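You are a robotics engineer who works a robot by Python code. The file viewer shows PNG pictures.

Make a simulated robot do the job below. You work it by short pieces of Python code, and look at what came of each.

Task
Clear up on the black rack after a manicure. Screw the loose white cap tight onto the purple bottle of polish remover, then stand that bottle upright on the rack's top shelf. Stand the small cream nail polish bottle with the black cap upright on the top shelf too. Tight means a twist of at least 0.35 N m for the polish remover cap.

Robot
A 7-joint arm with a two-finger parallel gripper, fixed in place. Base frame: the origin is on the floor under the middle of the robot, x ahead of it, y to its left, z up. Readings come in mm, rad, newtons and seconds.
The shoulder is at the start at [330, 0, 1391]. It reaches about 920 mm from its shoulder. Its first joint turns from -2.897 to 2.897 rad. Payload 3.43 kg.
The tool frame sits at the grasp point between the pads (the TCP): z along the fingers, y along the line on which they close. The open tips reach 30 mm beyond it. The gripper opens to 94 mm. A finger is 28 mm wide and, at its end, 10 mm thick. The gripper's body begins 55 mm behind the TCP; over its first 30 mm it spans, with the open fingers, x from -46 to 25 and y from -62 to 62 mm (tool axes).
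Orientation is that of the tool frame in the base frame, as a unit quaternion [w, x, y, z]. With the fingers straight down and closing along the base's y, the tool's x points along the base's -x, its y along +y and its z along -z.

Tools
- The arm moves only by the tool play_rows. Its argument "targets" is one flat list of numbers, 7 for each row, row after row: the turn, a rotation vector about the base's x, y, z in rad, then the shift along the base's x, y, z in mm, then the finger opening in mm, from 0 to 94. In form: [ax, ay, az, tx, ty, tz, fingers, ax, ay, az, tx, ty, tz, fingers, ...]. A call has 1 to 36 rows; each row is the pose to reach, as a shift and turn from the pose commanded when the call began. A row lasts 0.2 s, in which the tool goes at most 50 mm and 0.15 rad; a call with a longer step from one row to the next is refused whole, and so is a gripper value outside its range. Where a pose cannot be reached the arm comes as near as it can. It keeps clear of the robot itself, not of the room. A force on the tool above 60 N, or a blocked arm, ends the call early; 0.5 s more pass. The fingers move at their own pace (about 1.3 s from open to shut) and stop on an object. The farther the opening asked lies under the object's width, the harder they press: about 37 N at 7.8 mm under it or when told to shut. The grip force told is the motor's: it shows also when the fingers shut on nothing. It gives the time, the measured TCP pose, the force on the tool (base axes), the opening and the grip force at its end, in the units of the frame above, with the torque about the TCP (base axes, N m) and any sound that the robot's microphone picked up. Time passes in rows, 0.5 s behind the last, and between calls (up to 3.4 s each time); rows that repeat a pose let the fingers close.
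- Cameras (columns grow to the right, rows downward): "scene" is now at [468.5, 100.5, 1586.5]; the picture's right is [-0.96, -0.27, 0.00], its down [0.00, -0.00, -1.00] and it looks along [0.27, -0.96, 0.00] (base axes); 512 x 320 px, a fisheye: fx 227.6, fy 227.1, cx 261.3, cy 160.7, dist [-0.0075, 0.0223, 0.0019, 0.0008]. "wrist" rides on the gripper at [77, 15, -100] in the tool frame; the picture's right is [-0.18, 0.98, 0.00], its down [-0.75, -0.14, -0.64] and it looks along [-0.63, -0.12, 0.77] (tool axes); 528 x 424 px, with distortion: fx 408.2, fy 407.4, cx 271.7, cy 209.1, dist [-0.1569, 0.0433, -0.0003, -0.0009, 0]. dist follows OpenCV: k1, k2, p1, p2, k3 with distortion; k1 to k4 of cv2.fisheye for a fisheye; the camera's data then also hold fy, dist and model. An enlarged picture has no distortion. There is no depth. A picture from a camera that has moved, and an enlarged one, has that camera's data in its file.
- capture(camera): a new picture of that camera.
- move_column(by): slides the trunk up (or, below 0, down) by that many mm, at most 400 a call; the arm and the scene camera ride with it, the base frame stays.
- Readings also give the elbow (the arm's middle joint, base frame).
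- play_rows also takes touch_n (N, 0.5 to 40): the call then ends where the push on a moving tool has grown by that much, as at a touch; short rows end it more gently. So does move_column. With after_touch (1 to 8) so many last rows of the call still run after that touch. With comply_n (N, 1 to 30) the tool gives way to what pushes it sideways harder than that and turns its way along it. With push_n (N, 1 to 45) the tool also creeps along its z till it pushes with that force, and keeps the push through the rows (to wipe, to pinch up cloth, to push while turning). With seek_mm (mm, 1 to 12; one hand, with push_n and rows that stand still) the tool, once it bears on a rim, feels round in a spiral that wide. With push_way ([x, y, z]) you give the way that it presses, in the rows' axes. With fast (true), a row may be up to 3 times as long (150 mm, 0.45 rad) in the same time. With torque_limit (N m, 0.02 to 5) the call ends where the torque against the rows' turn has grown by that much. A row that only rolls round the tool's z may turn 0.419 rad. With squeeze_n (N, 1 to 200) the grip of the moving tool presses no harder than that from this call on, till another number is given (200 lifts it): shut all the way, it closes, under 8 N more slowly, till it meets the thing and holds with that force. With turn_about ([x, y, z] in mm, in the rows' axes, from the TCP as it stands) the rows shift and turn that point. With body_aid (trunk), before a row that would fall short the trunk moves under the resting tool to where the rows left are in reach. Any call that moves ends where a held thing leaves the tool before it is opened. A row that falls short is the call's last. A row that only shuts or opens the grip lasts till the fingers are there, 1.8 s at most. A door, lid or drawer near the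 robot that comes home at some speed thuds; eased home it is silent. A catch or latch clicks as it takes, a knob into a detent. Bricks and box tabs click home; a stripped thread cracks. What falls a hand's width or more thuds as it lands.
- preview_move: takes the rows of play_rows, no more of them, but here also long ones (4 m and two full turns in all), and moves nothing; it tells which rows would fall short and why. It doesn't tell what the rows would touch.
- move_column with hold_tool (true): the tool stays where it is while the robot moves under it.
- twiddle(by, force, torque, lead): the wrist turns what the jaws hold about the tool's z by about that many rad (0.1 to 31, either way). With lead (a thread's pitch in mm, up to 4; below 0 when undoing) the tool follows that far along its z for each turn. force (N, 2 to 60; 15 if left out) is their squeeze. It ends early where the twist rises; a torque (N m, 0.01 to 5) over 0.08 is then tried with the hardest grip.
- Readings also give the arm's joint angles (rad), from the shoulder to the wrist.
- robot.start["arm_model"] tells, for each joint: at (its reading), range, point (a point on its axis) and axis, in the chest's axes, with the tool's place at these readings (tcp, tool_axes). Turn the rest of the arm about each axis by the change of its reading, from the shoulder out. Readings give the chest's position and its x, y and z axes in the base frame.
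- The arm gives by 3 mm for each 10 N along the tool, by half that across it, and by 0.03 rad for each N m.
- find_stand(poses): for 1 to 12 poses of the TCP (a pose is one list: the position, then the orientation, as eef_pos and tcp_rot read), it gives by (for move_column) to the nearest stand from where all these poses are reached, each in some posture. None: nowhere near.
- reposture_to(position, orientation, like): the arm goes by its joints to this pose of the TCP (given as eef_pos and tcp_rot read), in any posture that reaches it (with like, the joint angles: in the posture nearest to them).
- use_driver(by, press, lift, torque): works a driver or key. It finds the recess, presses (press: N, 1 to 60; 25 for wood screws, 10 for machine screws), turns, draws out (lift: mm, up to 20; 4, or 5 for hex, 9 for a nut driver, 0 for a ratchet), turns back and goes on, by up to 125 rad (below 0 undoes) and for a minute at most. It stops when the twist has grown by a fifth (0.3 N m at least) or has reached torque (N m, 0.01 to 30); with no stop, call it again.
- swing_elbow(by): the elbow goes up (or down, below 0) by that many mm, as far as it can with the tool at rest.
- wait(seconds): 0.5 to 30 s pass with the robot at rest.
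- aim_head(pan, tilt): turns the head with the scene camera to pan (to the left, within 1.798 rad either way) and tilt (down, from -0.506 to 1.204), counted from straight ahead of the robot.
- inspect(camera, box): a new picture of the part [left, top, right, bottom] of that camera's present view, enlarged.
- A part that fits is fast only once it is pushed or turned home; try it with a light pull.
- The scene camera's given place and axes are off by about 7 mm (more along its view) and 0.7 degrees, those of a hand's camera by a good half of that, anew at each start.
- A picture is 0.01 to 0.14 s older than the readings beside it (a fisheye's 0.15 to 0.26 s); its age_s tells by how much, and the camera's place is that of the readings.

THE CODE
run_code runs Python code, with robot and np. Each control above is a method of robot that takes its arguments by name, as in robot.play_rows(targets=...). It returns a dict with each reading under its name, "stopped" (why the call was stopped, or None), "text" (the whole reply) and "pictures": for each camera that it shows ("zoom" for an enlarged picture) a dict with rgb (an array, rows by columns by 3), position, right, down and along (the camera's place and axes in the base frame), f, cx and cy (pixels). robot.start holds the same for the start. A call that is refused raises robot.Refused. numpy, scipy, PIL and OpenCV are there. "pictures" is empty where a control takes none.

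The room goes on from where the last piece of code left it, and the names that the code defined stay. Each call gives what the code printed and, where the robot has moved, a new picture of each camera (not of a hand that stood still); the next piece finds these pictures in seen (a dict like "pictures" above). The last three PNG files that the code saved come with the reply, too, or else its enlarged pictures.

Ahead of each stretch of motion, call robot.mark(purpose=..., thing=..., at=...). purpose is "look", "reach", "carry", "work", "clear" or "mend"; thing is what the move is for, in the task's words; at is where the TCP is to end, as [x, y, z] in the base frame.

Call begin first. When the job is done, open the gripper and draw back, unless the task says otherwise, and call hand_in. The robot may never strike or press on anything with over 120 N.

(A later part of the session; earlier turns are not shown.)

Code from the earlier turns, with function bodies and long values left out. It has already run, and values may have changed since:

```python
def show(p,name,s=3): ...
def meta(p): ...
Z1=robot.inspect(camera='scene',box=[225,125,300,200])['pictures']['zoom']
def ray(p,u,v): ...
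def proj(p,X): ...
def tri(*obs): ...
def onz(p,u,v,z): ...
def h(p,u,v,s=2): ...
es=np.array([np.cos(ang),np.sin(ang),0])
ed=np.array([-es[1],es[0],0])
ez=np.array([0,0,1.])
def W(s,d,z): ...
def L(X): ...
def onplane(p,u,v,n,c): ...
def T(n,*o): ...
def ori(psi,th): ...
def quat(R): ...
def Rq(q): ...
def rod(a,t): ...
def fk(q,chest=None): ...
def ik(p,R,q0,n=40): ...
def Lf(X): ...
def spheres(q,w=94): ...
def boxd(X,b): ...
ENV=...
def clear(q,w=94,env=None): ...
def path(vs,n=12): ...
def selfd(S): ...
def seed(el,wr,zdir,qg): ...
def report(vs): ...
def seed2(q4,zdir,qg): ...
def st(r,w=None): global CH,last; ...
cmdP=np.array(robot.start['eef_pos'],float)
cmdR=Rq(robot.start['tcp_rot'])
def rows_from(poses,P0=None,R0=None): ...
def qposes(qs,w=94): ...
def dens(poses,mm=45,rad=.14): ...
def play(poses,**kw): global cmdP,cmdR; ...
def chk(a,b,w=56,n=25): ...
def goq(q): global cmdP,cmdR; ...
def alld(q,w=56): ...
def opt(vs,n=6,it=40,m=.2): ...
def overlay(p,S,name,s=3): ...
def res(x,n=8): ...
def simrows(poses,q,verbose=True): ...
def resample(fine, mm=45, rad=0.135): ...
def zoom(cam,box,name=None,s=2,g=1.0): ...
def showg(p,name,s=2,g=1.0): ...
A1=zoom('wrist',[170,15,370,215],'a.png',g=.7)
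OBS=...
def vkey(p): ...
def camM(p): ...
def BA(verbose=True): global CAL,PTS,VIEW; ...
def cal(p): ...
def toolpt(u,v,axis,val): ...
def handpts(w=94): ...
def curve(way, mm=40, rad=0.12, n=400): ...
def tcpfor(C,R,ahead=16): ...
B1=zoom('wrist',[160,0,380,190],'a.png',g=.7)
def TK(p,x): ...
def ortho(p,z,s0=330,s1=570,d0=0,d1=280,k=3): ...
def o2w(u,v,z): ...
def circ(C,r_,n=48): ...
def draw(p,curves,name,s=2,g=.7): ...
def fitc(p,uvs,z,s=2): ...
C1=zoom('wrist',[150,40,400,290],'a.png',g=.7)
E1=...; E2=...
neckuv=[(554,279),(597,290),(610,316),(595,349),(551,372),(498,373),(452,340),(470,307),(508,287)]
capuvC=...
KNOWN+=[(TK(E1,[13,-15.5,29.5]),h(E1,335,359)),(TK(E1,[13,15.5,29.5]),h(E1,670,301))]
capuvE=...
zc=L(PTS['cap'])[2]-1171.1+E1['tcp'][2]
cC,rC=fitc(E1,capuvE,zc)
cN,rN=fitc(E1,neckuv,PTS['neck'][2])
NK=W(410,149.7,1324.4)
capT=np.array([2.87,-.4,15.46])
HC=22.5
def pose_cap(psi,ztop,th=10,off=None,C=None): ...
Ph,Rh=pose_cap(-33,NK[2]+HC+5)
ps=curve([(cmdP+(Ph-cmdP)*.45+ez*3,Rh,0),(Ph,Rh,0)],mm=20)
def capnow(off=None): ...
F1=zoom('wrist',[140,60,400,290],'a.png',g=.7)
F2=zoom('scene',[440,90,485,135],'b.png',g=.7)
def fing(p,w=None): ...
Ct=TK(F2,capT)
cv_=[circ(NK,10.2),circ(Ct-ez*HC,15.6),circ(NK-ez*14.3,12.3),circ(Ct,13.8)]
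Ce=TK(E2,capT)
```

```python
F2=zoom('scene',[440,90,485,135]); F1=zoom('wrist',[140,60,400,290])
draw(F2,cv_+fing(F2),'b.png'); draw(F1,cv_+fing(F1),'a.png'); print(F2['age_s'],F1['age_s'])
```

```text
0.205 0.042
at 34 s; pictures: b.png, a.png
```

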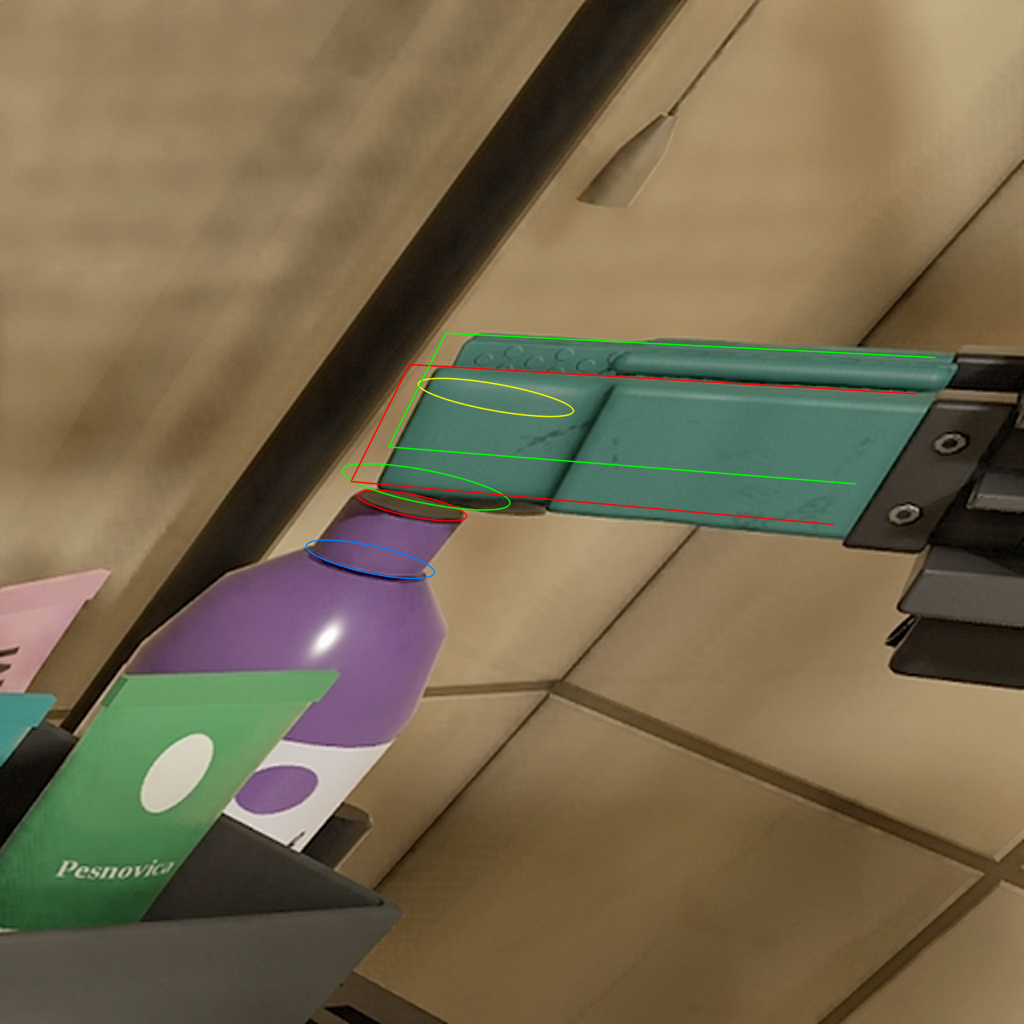

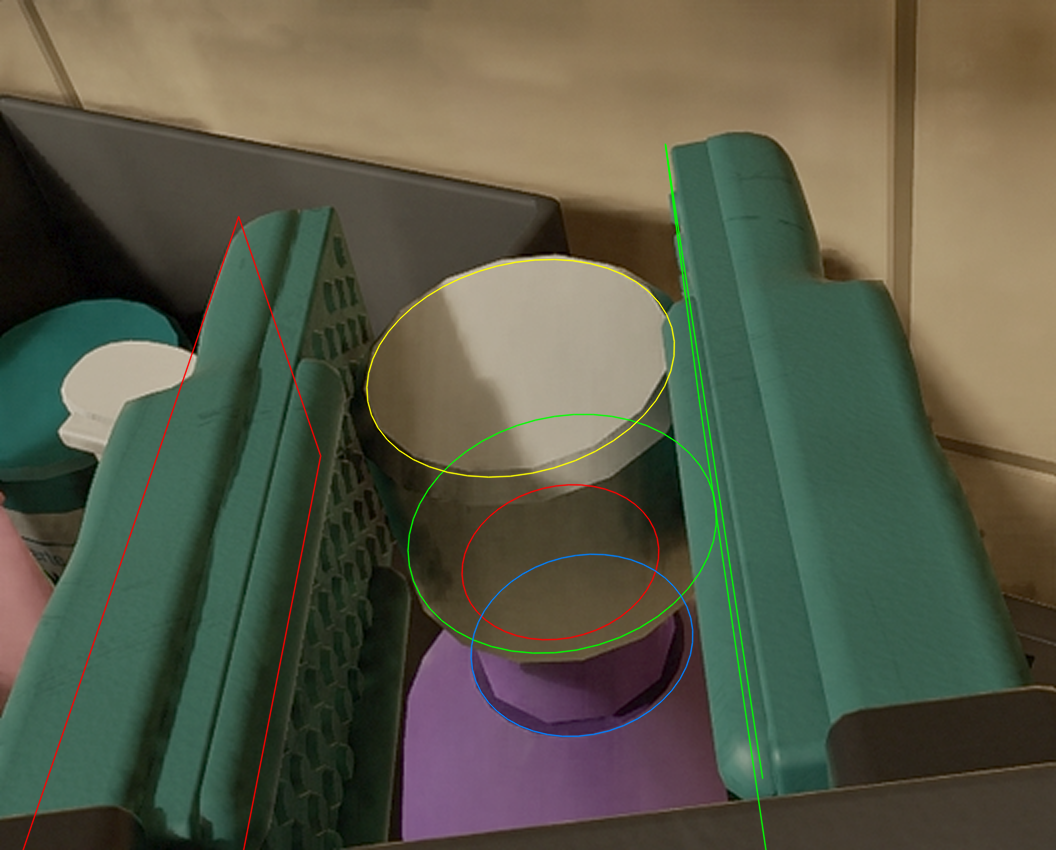

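```python
st(robot.wait(seconds=0.5)); print(capnow())
F2=zoom('scene',[440,90,485,135]); F1=zoom('wrist',[140,60,400,290])
Ct=TK(F2,capT); cv_=[circ(NK,10.2),circ(Ct-ez*HC,15.6),circ(NK-ez*14.3,12.3),circ(Ct,13.8)]
draw(F2,cv_+fing(F2),'b.png'); draw(F1,cv_+fing(F1),'a.png'); print(F2['age_s'],F1['age_s'])
```

```text
t 34.3 stop None tcp [ 419.5  137.  1351.2] psi -33.0 th 9.8 roll 0.0 F [-0.3 -0.5  0.1] T [0.0, -0.02, 0.0] w 30.0 21.0
    q [ 1.943  0.977 -0.033  1.059 -1.655  1.724 -1.124] el [ 281.6 -170.1 1216.9] chest 1391.6 [('top', (13, 84)), ('p2', (25, 12)), ('bottle', (34, 13))]
     ['mean force: [0.17, -0.15, -0.29]']
[ 410.6  150.  1351.4]
0.18 0.017
at 34 s; pictures: scene, wrist, b.png, a.png
```

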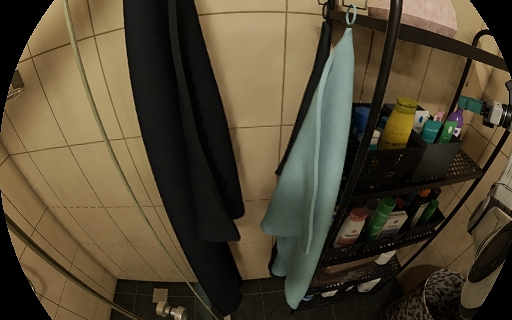

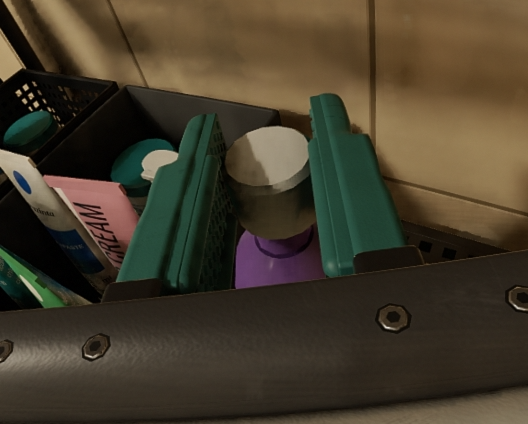

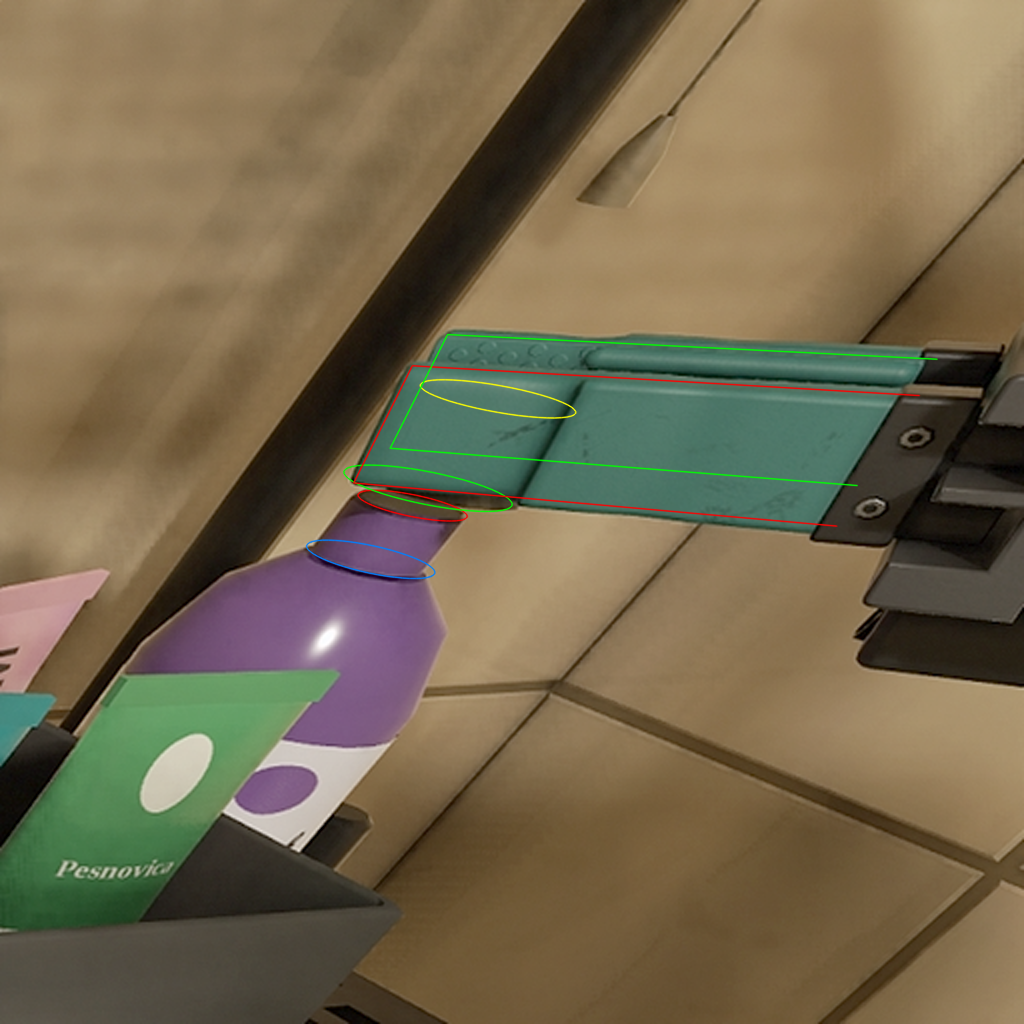

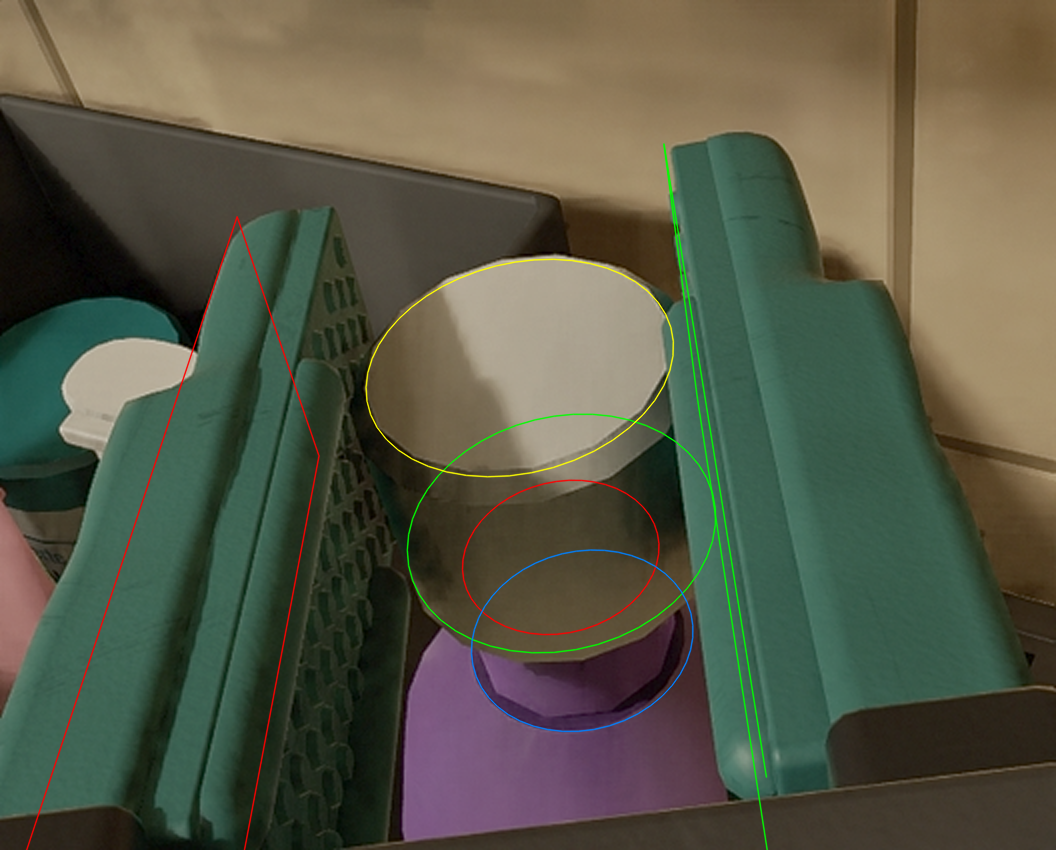

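```python
U=ori(-33,0)
P1=cmdP+U[:,2]*0.9-U[:,1]*0.8
ps=[(P1-ez*z,cmdR,0) for z in np.arange(1,22,2.)]
r=play(ps,touch_n=3); print(capnow())
G1=zoom('wrist',[140,60,400,290],'a.png',g=.7); G2=zoom('scene',[440,90,485,135],'b.png',g=.7)
```

```text
t 37.1 stop stopped in row 11: the force on the tool changed by as much as was asked; the commanded pose now lies on the row's line, as far along as the tool got tcp [ 419.2  137.5 1333.3] psi -32.9 th 10.0 roll 0.1 F [-0.7 -0.   1.6] T [0.0, 0.06, 0.01] w 30.0 20.9
    q [ 1.944  0.948 -0.04   1.065 -1.656  1.719 -1.15 ] el [ 279.1 -170.9 1204.7] chest 1391.6 [('bottle', (17, 13)), ('p2', (25, 12)), ('top', (29, 84))]
     ["joints allow a turn about the tool's z of: [4.189, -1.745]", "stopped in row 11: the force on the tool changed by as much as was asked; the commanded pose now lies on the row's line, as far along as the tool got"]
    cmd [ 419.2  137.5 1333.3] err [0. 0. 0.] [0. 0. 0.]
[ 410.3  150.5 1333.5]
at 37 s; pictures: scene, wrist, a.png, b.png
```

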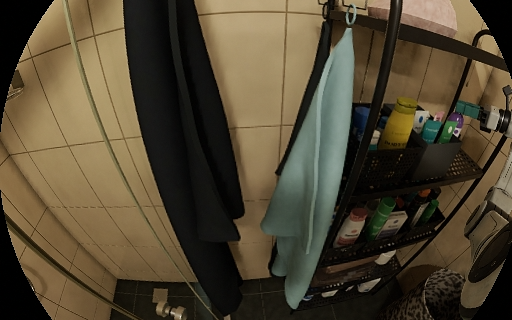

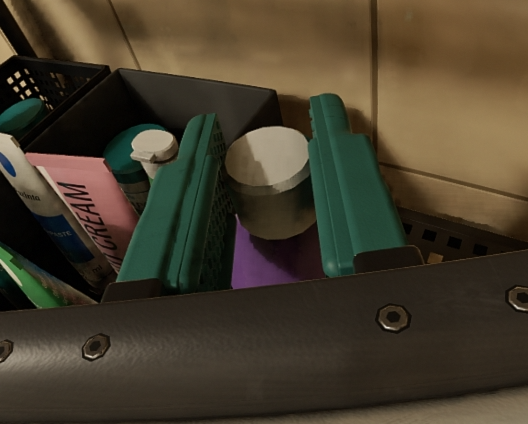

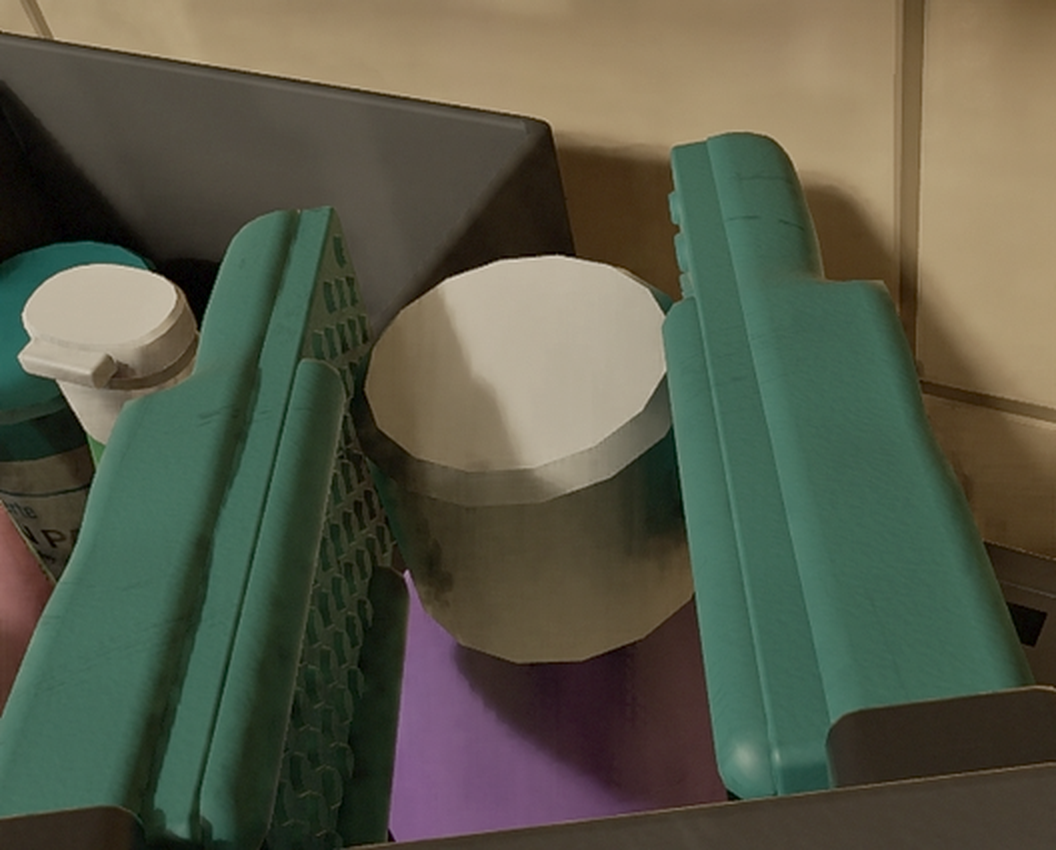

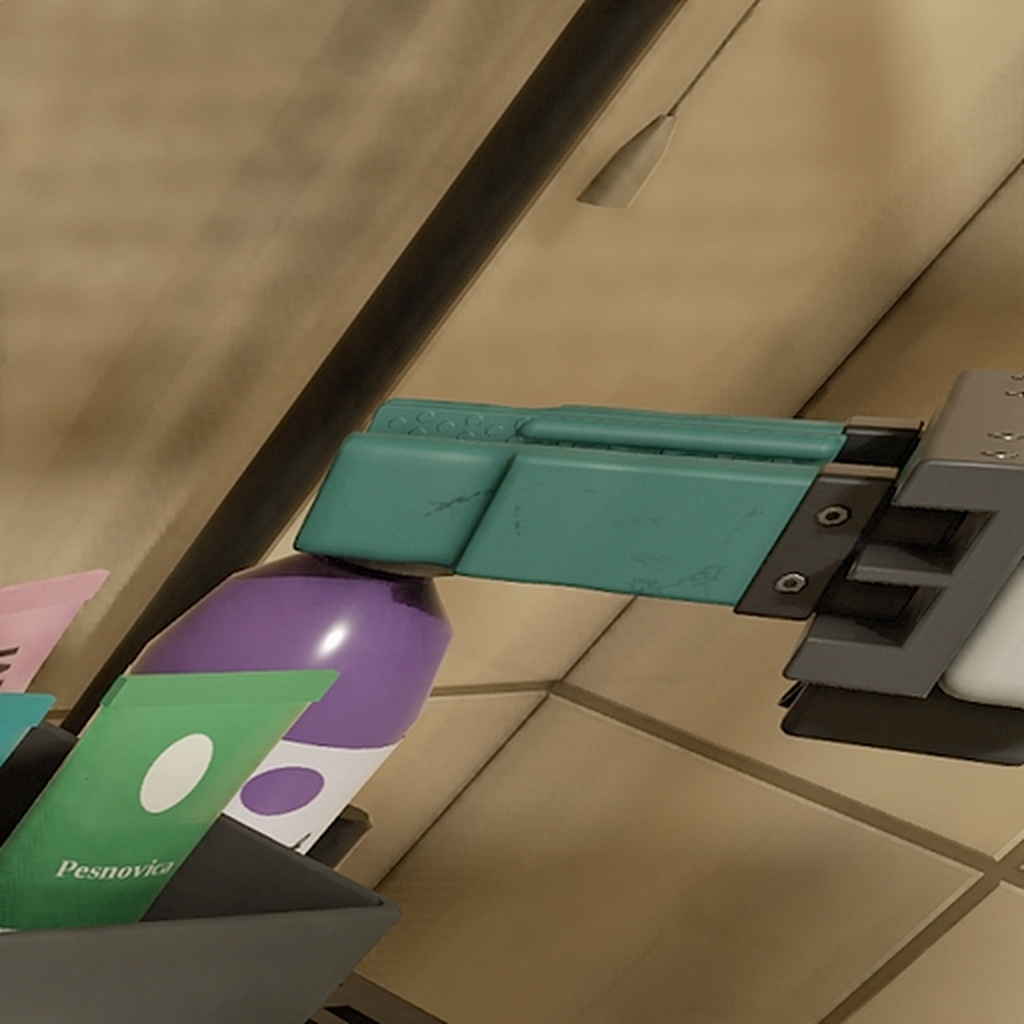

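```python
def stroke(deg,off,push=10,lim=.45,step=.11,sq=None,shift=(0,0,0)):
    global cmdP,cmdR
    n=int(np.ceil(np.radians(deg)/step)); ta=cmdR@off; rows=[]
    for k in range(1,n+1): rows+=[0,0,-np.radians(deg)*k/n,*(np.array(shift)*k/n),0]
    kw={} if sq is None else dict(squeeze_n=sq)
    r=robot.play_rows(targets=[float(v) for v in rows],turn_about=[float(v) for v in ta],push_n=push,push_way=[0,0,-1],torque_limit=lim,**kw); st(r)
    cmdP=np.array(r['eef_pos'],float); cmdR=Rq(r['tcp_rot']); tq(r,off); return r
def tq(r,off):
    a=Rq(r['tcp_rot'])@off; F=np.array(r.get('mean force',r['ft_force']),float); T_=np.array(r['wrist_torque'])-np.cross(a,F)
    print('    cap',capnow(off),'torque about cap (s,d,z)',np.array([T_@es,T_@ed,T_[2]]).round(3)); return T_
q=np.array(last['joint angles'])
for psi in (-20,0,10,15,18,22):
    P,R=pose_cap(psi,1332.5); q,e=ik(P,R,q); print(psi,clear(q,44)[:3])
ENV.pop('bottle'); names=list(ENV)+['head','boom','shoulder','column','hand-arm']
robot.mark(purpose='work',thing='white cap on the polish remover bottle',at=[float(v) for v in pose_cap(18,1333)[0]])
r=stroke(51,capT)
robot.capture(camera='wrist')
H1=zoom('wrist',[140,60,400,290],'a.png',g=.7); H2=zoom('scene',[425,85,490,150],'b.png',g=.7)
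```

```text
-20 [('bottle', (14, 47)), ('top', (32, 84)), ('tubes', (50, 13))]
0 [('bottle', (14, 13)), ('top', (32, 84)), ('tubes', (33, 27))]
10 [('bottle', (14, 13)), ('tubes', (21, 27)), ('top', (32, 84))]
15 [('tubes', (14, 33)), ('bottle', (14, 13)), ('top', (32, 84))]
18 [('tubes', (10, 33)), ('bottle', (14, 13)), ('box', (31, 44))]
22 [('tubes', (6, 33)), ('bottle', (14, 13)), ('box', (29, 44))]
t 39.4 stop None tcp [ 405.1  133.5 1334.7] psi 17.8 th 9.5 roll 0.3 F [2.5 0.8 8.2] T [-0.19, 0.07, 0.0] w 30.0 21.4
    q [ 1.916  0.595 -0.054  1.88  -2.358  1.222 -0.442] el [ 199.1 -203.3 1104.7] chest 1391.7 [('tubes', (11, 33)), ('top', (31, 84)), ('box', (32, 44))]
     ["joints allow a turn about the tool's z of: [4.189, -4.538]"]
    cap [ 409.5  148.6 1335. ] torque about cap (s,d,z) [-123.451   35.279   34.397]
at 39 s; pictures: scene, wrist, a.png, b.png
```

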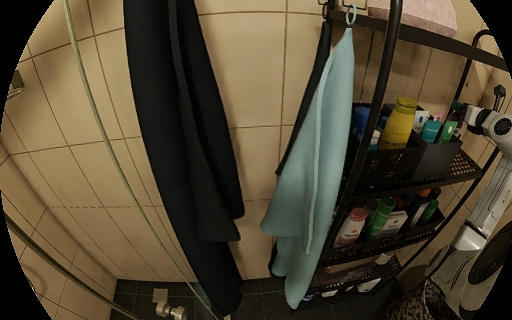

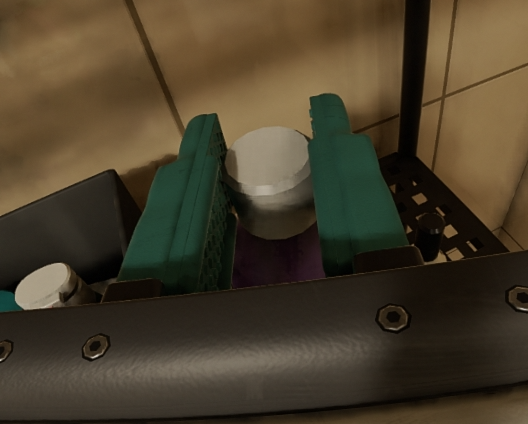

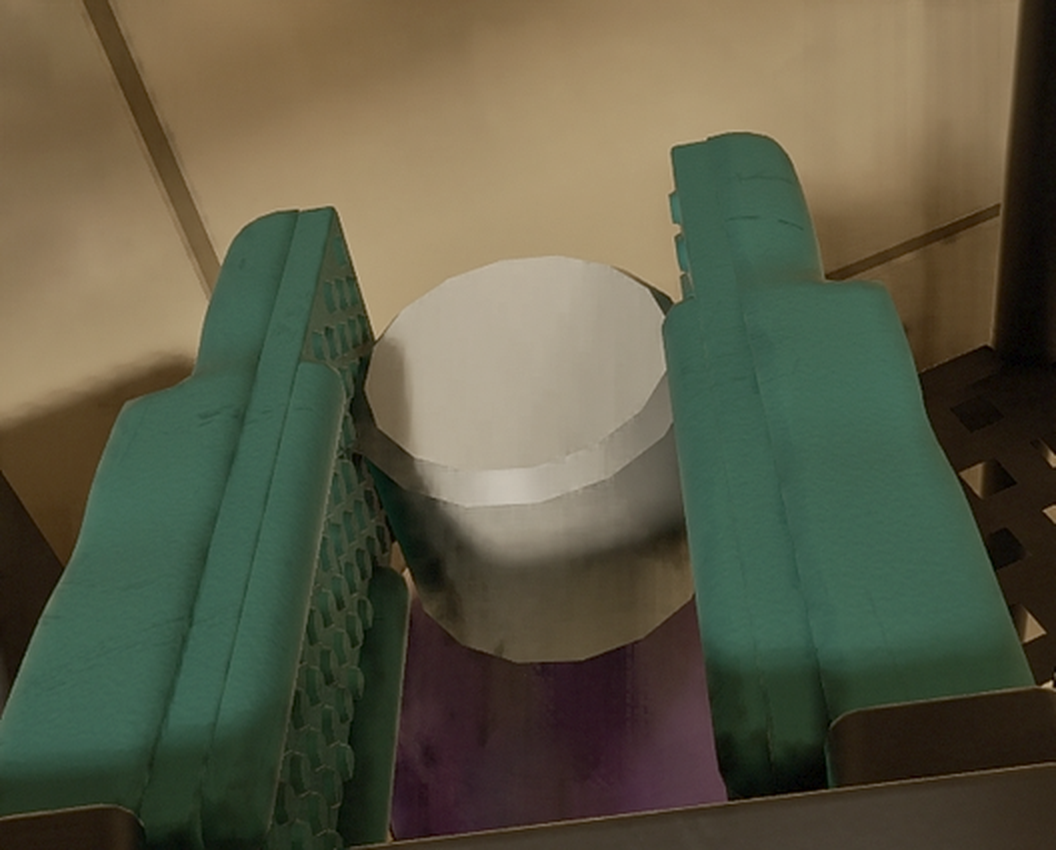

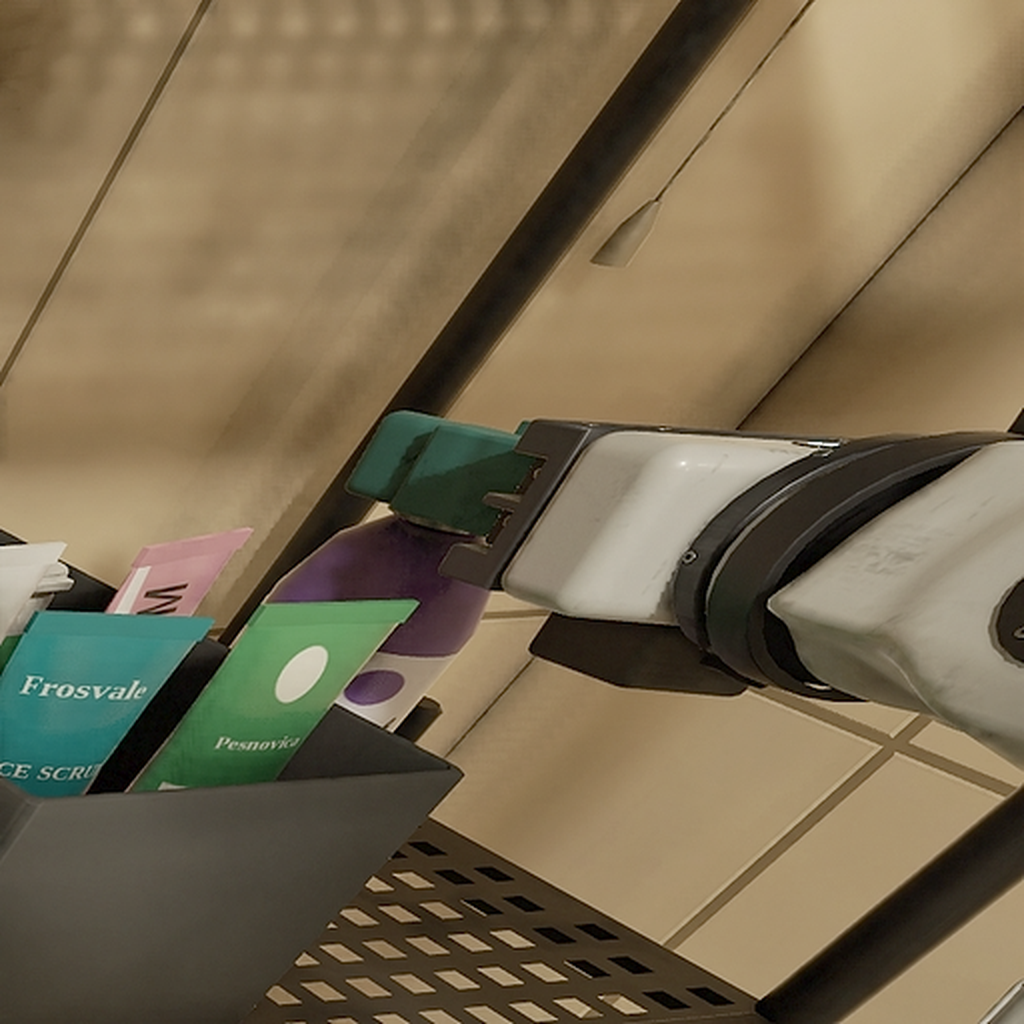

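```python
def tq(r,off):
    a=Rq(r['tcp_rot'])@off/1000; F=np.array(r.get('mean force',r['ft_force']),float); T_=np.array(r['wrist_torque'])-np.cross(a,F)
    print('    cap',capnow(off),'torque about cap (s,d,z)',np.array([T_@es,T_@ed,T_[2]]).round(3)); return T_
tq(last,capT)
axT=np.array([0,0,16.]); TH=22; ZA=1329.5
q=np.array(last['joint angles'])
for psi in (0,-20,-33,-36,-20,0,20,30,35,38):
    P,R=pose_cap(psi,ZA,TH,axT); q,e=ik(P,R,q); print(psi,q.round(2),clear(q,42)[:3])
# the commanded pose lies a little under the measured one while pushing
cmdR=ori(18,10); cmdP=np.array(last['eef_pos'])-ez*1.3
CB=W(410.3,149.3,0)
def back(psi0,psi1,th0,za0,w=42,step=.14):
    n=int(np.ceil(np.hypot(np.radians(psi0-psi1),np.radians(TH-th0))/step))
    return [(cmdP+ez*1.0,cmdR,w)]*0+[(cmdP,cmdR,w)]+[(*pose_cap(psi0+(psi1-psi0)*t,za0+(ZA-za0)*t,th0+(TH-th0)*t,axT,CB),w) for t in np.linspace(0,1,n+1)[1:]]
ps=back(18,-35,10,1331); qe,m=simrows(ps,np.array(last['joint angles']))
robot.mark(purpose='work',thing='white cap on the polish remover bottle',at=[float(v) for v in ps[-1][0]])
if m>7:
    r=play(ps); robot.capture(camera='wrist')
    I1=zoom('wrist',[140,60,400,290]); I2=zoom('scene',[425,85,490,150],'b.png',g=.7)
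    draw(I1,[circ(CB+ez*1334,13.8),circ(CB+ez*(1334-HC),15.9)],'a.png')
```

```text
cap [ 409.5  148.6 1335. ] torque about cap (s,d,z) [-0.031 -0.145  0.034]
0 [ 1.98  0.79 -0.1   1.63 -2.13  1.52 -0.6 ] [('top', (11, 84)), ('tubes', (39, 27)), ('box', (55, 13))]
-20 [ 1.99  0.91 -0.11  1.32 -1.88  1.66 -0.9 ] [('top', (11, 84)), ('tubes', (51, 13)), ('p2', (52, 12))]
-33 [ 1.98  1.02 -0.12  1.07 -1.77  1.79 -1.1 ] [('top', (11, 84)), ('p2', (22, 12)), ('tubes', (52, 14))]
-36 [ 1.98  1.05 -0.13  1.01 -1.76  1.82 -1.15] [('top', (11, 84)), ('p2', (16, 12)), ('h2', (53, 83))]
-20 [ 2.    0.92 -0.12  1.31 -1.87  1.65 -0.9 ] [('top', (11, 84)), ('tubes', (51, 13)), ('p2', (52, 12))]
0 [ 2.02  0.8  -0.15  1.63 -2.11  1.5  -0.59] [('top', (11, 84)), ('tubes', (39, 27)), ('box', (55, 13))]
20 [ 2.    0.73 -0.19  1.87 -2.46  1.44 -0.25] [('top', (11, 84)), ('tubes', (22, 27)), ('box', (50, 44))]
30 [ 1.97  0.71 -0.22  1.96 -2.67  1.47 -0.09] [('top', (11, 84)), ('tubes', (11, 44)), ('box', (50, 44))]
35 [ 1.95  0.71 -0.23  2.   -2.77  1.49 -0.02] [('tubes', (7, 44)), ('top', (11, 84)), ('box', (50, 44))]
38 [ 1.93  0.71 -0.24  2.02 -2.84  1.5   0.03] [('tubes', (6, 44)), ('top', (11, 84)), ('box', (50, 44))]
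sim end [ 1.98  1.04 -0.13  1.03 -1.76  1.8  -1.13] [ 296.5 -175.6 1236.4] {'top': 11, 'p2': 19, 'tubes': 11}
t 42.5 stop None tcp [ 418.9  138.1 1331. ] psi -35.7 th 22.0 roll -0.1 F [-0.2 -0.1 -0.4] T [0.01, -0.03, -0.01] w 42.1 0.1
    q [ 1.981  1.04  -0.134  1.021 -1.756  1.806 -1.14 ] el [ 295.7 -176.5 1232.9] chest 1391.6 [('top', (13, 84)), ('p2', (17, 12)), ('tubes', (52, 14))]
     ["joints allow a turn about the tool's z of: [4.189, -1.745]"]
    cmd [ 418.8  137.1 1335.5] err [ 0.1  1.  -4.5] [ 0.12 -0.06  0.62]
at 43 s; pictures: scene, wrist, b.png, a.png
```

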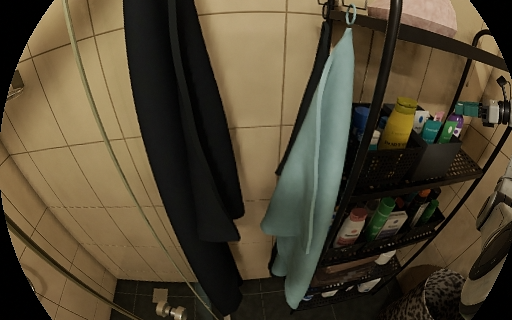

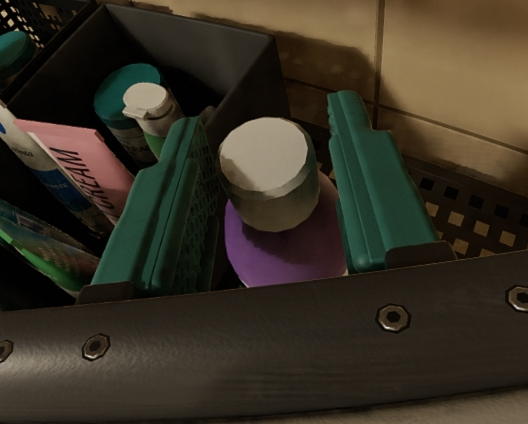

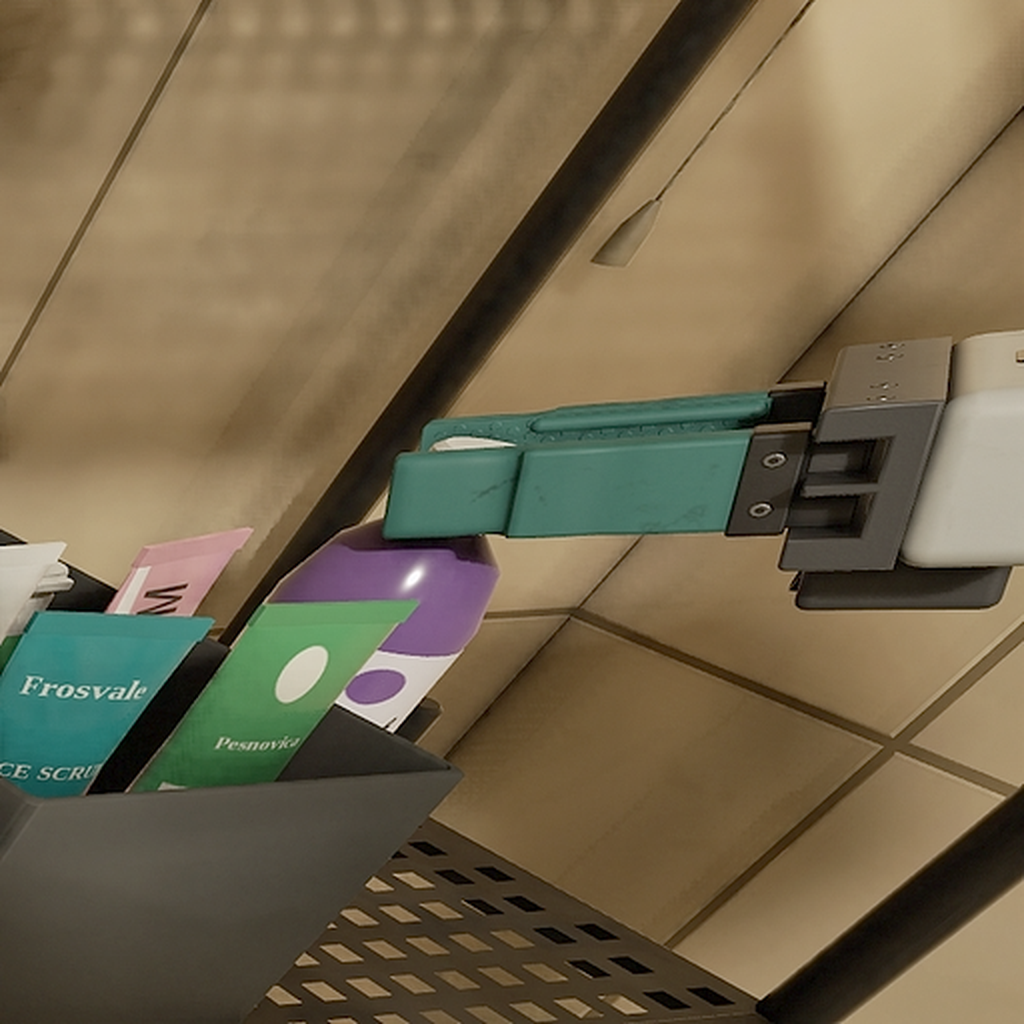

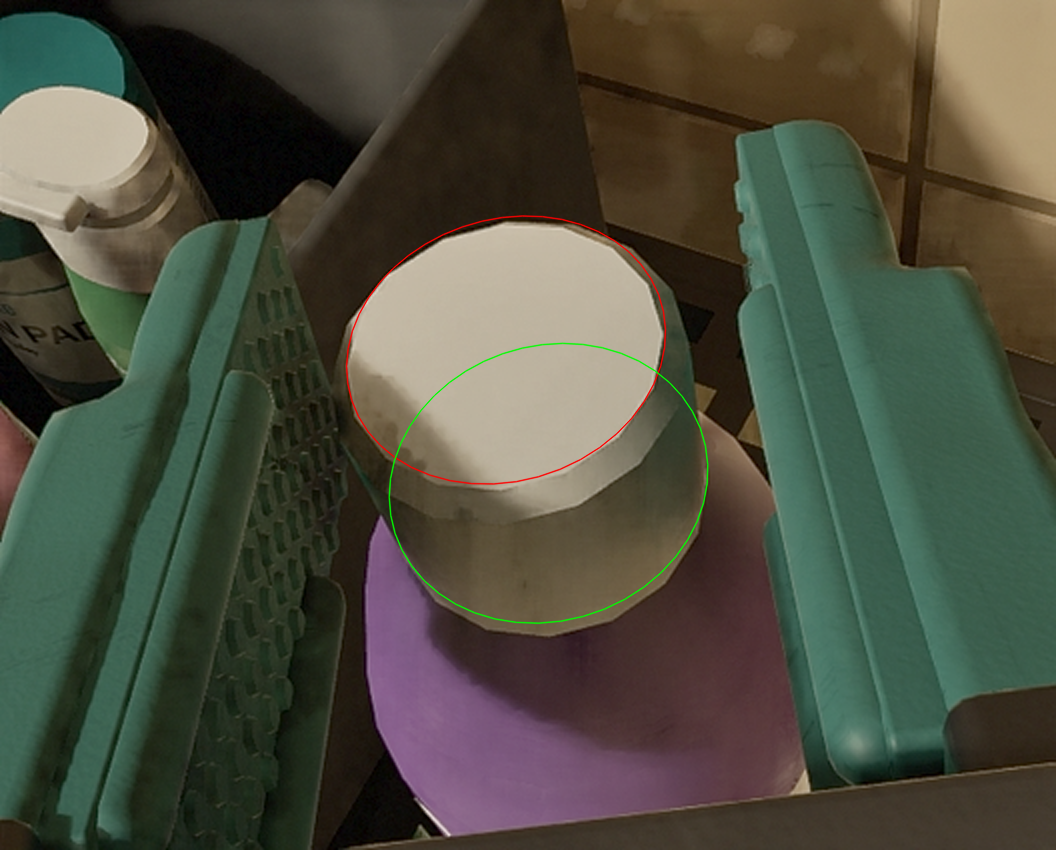

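```python
cmdP=np.array(last['eef_pos'],float); cmdR=Rq(last['tcp_rot'])
CB=W(410.5,149.1,0)
def grip_turn(deg=68,push=12,lim=.4,step=.11):
    global cmdP,cmdR
    P,R=pose_cap(-35.5,ZA,TH,axT,CB)
    r=play(([(P,R,42)] if np.linalg.norm(P-cmdP)>1.5 else [])+[(P,R,0)]+([] if np.linalg.norm(P-cmdP)>1.5 else [(P,R,0)]),squeeze_n=200); tq(r,axT)
    r=stroke(deg,axT,push,lim,step)
    if not r['stopped']:
        cmdP,cmdR=pose_cap(-35.5+deg,ZA,TH,axT,CB); cmdP[2]=r['eef_pos'][2]-.4*r['ft_force'][2]
    return r
r=grip_turn(67)
robot.capture(camera='wrist')
J1=zoom('wrist',[140,60,400,290],'a.png',g=.7); J2=zoom('scene',[425,85,490,150],'b.png',g=.7)
```

```text
t 44.5 stop None tcp [ 418.6  137.3 1336. ] psi -35.0 th 22.2 roll -0.1 F [ 0.2 -0.1 -0.2] T [-0.01, 0.04, 0.03] w 29.4 36.6
    q [ 1.983  1.044 -0.136  1.026 -1.756  1.806 -1.127] el [ 297.  -173.4 1234.2] chest 1391.6 [('top', (10, 84)), ('p2', (18, 12)), ('h2', (54, 83))]
     ["joints allow a turn about the tool's z of: [4.189, -1.745]"]
    cmd [ 419.1  137.  1335.5] err [-0.5  0.3  0.5] [ 0.18  0.12 -0.55]
    cap [ 410.1  149.5 1330. ] torque about cap (s,d,z) [-0.017 -0.033  0.032]
t 47.1 stop None tcp [ 402.2  136.2 1335.9] psi 32.0 th 21.1 roll 0.7 F [ 2.7 -0.5 13.9] T [-0.11, 0.17, 0.03] w 29.5 37.8
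    q [ 1.957  0.698 -0.213  1.988 -2.712  1.459 -0.079] el [ 226.6 -196.8 1133. ] chest 1391.7 [('tubes', (8, 44)), ('top', (12, 84)), ('box', (49, 44))]
     ["joints allow a turn about the tool's z of: [3.316, -4.538]"]
    cap [ 410.1  148.9 1330.1] torque about cap (s,d,z) [-0.208 -0.074  0.068]
at 47 s; pictures: scene, wrist, a.png, b.png
```

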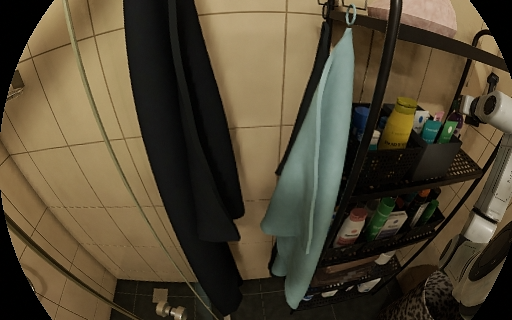

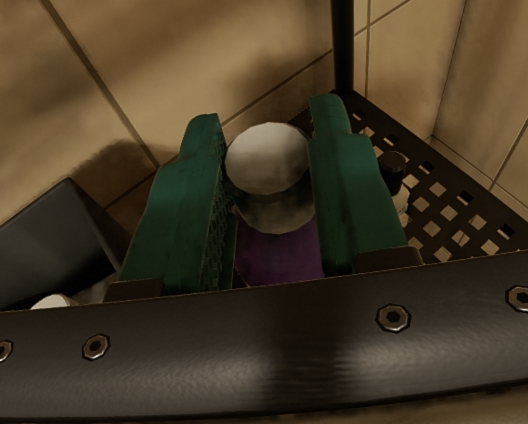

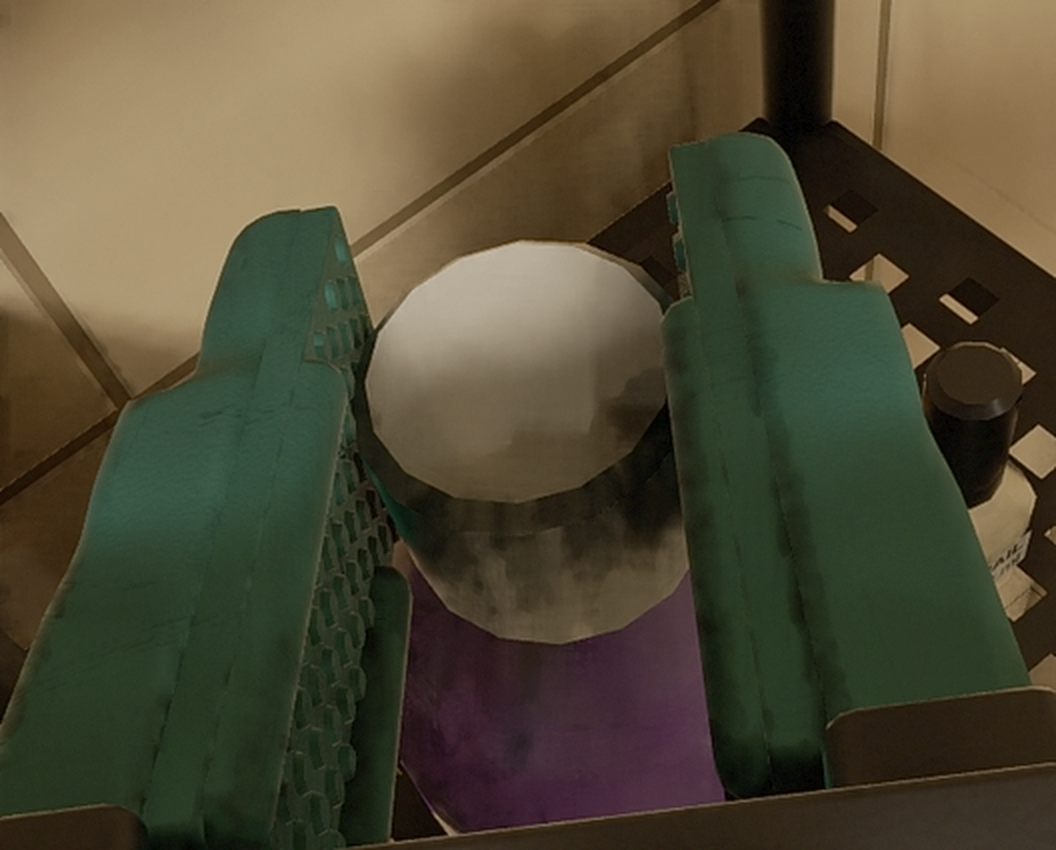

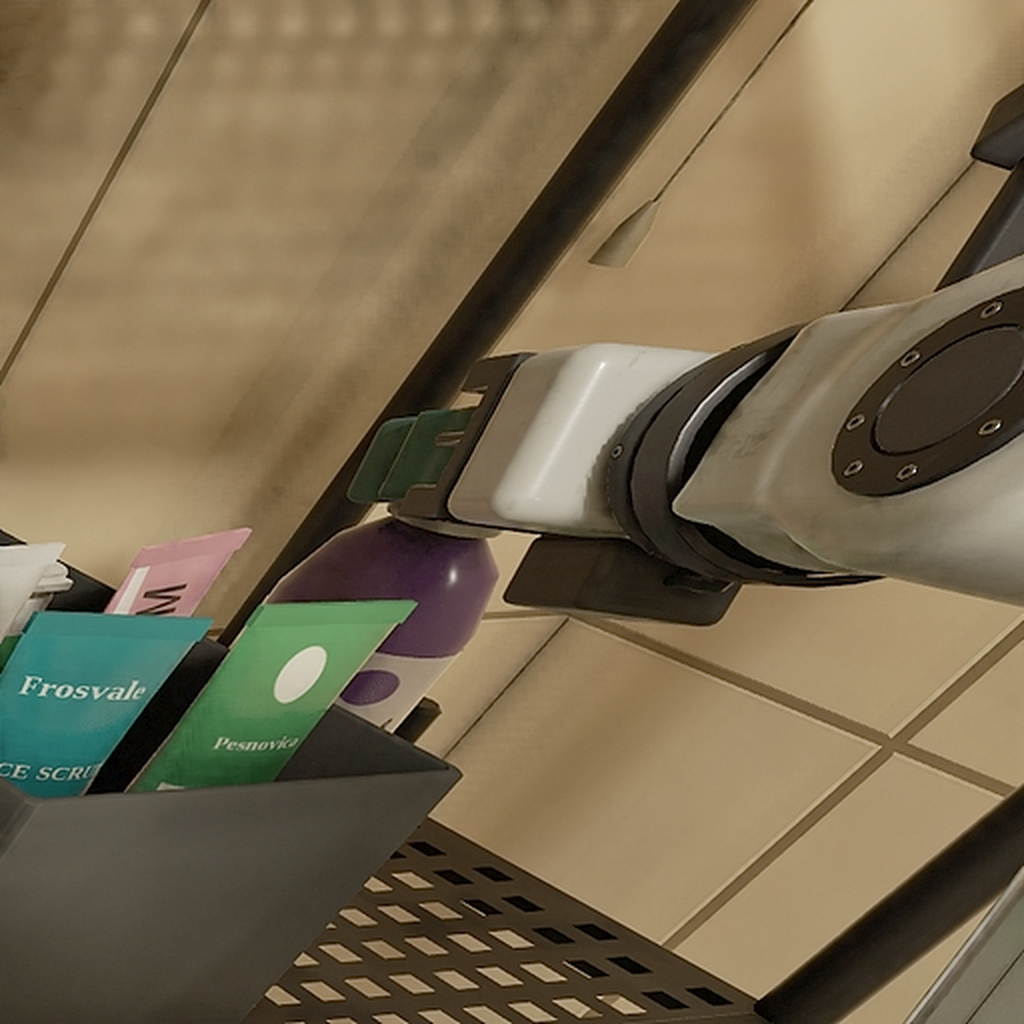

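```python
def go_back(psi0):
    global cmdP,cmdR
    za0=(cmdP+cmdR@axT)[2]
    n=int(np.ceil(np.radians(psi0+35.5)/.14)); 
    ps=[(cmdP+ez*(ZA-za0),cmdR,0),(cmdP+ez*(ZA-za0),cmdR,42)]+[(*pose_cap(psi0+(-35.5-psi0)*t,ZA,TH,axT,CB),42) for t in np.linspace(0,1,n+1)[1:]]
    r=play(ps); cmdP=np.array(r['eef_pos'],float); cmdR=Rq(r['tcp_rot']); return r
go_back(31.5)
I1=zoom('wrist',[140,60,400,290]); draw(I1,[circ(CB+ez*1333.3,13.8),circ(CB+ez*(1333.3-HC),16.1)],'a.png')
r=grip_turn(69)
J2=zoom('scene',[425,85,490,150],'b.png',g=.7)
```

```text
t 50.1 stop None tcp [ 417.6  138.1 1334.3] psi -34.8 th 21.9 roll 0.4 F [ 0.3 -1.2  0.8] T [0.0, 0.04, 0.0] w 41.6 0.0
    q [ 2.     1.038 -0.171  1.033 -1.728  1.784 -1.133] el [ 298.8 -176.5 1235.1] chest 1391.6 [('top', (12, 84)), ('p2', (18, 12)), ('tubes', (52, 14))]
     ["joints allow a turn about the tool's z of: [4.189, -1.745]"]
    cmd [ 419.1  137.  1335.5] err [-1.5  1.1 -1.2] [-0.41  0.02 -0.53]
t 51.8 stop None tcp [ 420.1  135.8 1335.9] psi -35.6 th 22.1 roll -0.3 F [-0.  -0.8  3.5] T [0.09, 0.07, 0.05] w 31.1 36.8
    q [ 2.002  1.051 -0.171  1.011 -1.723  1.798 -1.134] el [ 298.  -178.3 1239.7] chest 1391.7 [('top', (11, 84)), ('p2', (19, 82)), ('h2', (54, 83))]
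     ["joints allow a turn about the tool's z of: [4.189, -1.745]"]
    cmd [ 419.1  137.  1335.5] err [ 1.  -1.2  0.4] [ 0.35  0.01 -0.01]
    cap [ 411.5  147.8 1329.9] torque about cap (s,d,z) [-0.151 -0.021  0.043]
t 54.4 stop None tcp [ 403.7  135.3 1335. ] psi 33.3 th 21.7 roll -0.3 F [-1.9  2.6 13.6] T [-0.01, -0.01, 0.06] w 31.1 37.1
    q [ 1.981  0.71  -0.253  1.99  -2.724  1.464 -0.023] el [ 232.  -198.2 1133.4] chest 1391.7 [('tubes', (8, 44)), ('top', (12, 84)), ('box', (49, 43))]
     ["joints allow a turn about the tool's z of: [3.316, -4.538]"]
    cap [ 411.8  147.7 1329.1] torque about cap (s,d,z) [-0.17   0.1    0.015]
at 54 s; pictures: scene, wrist, a.png, b.png
```

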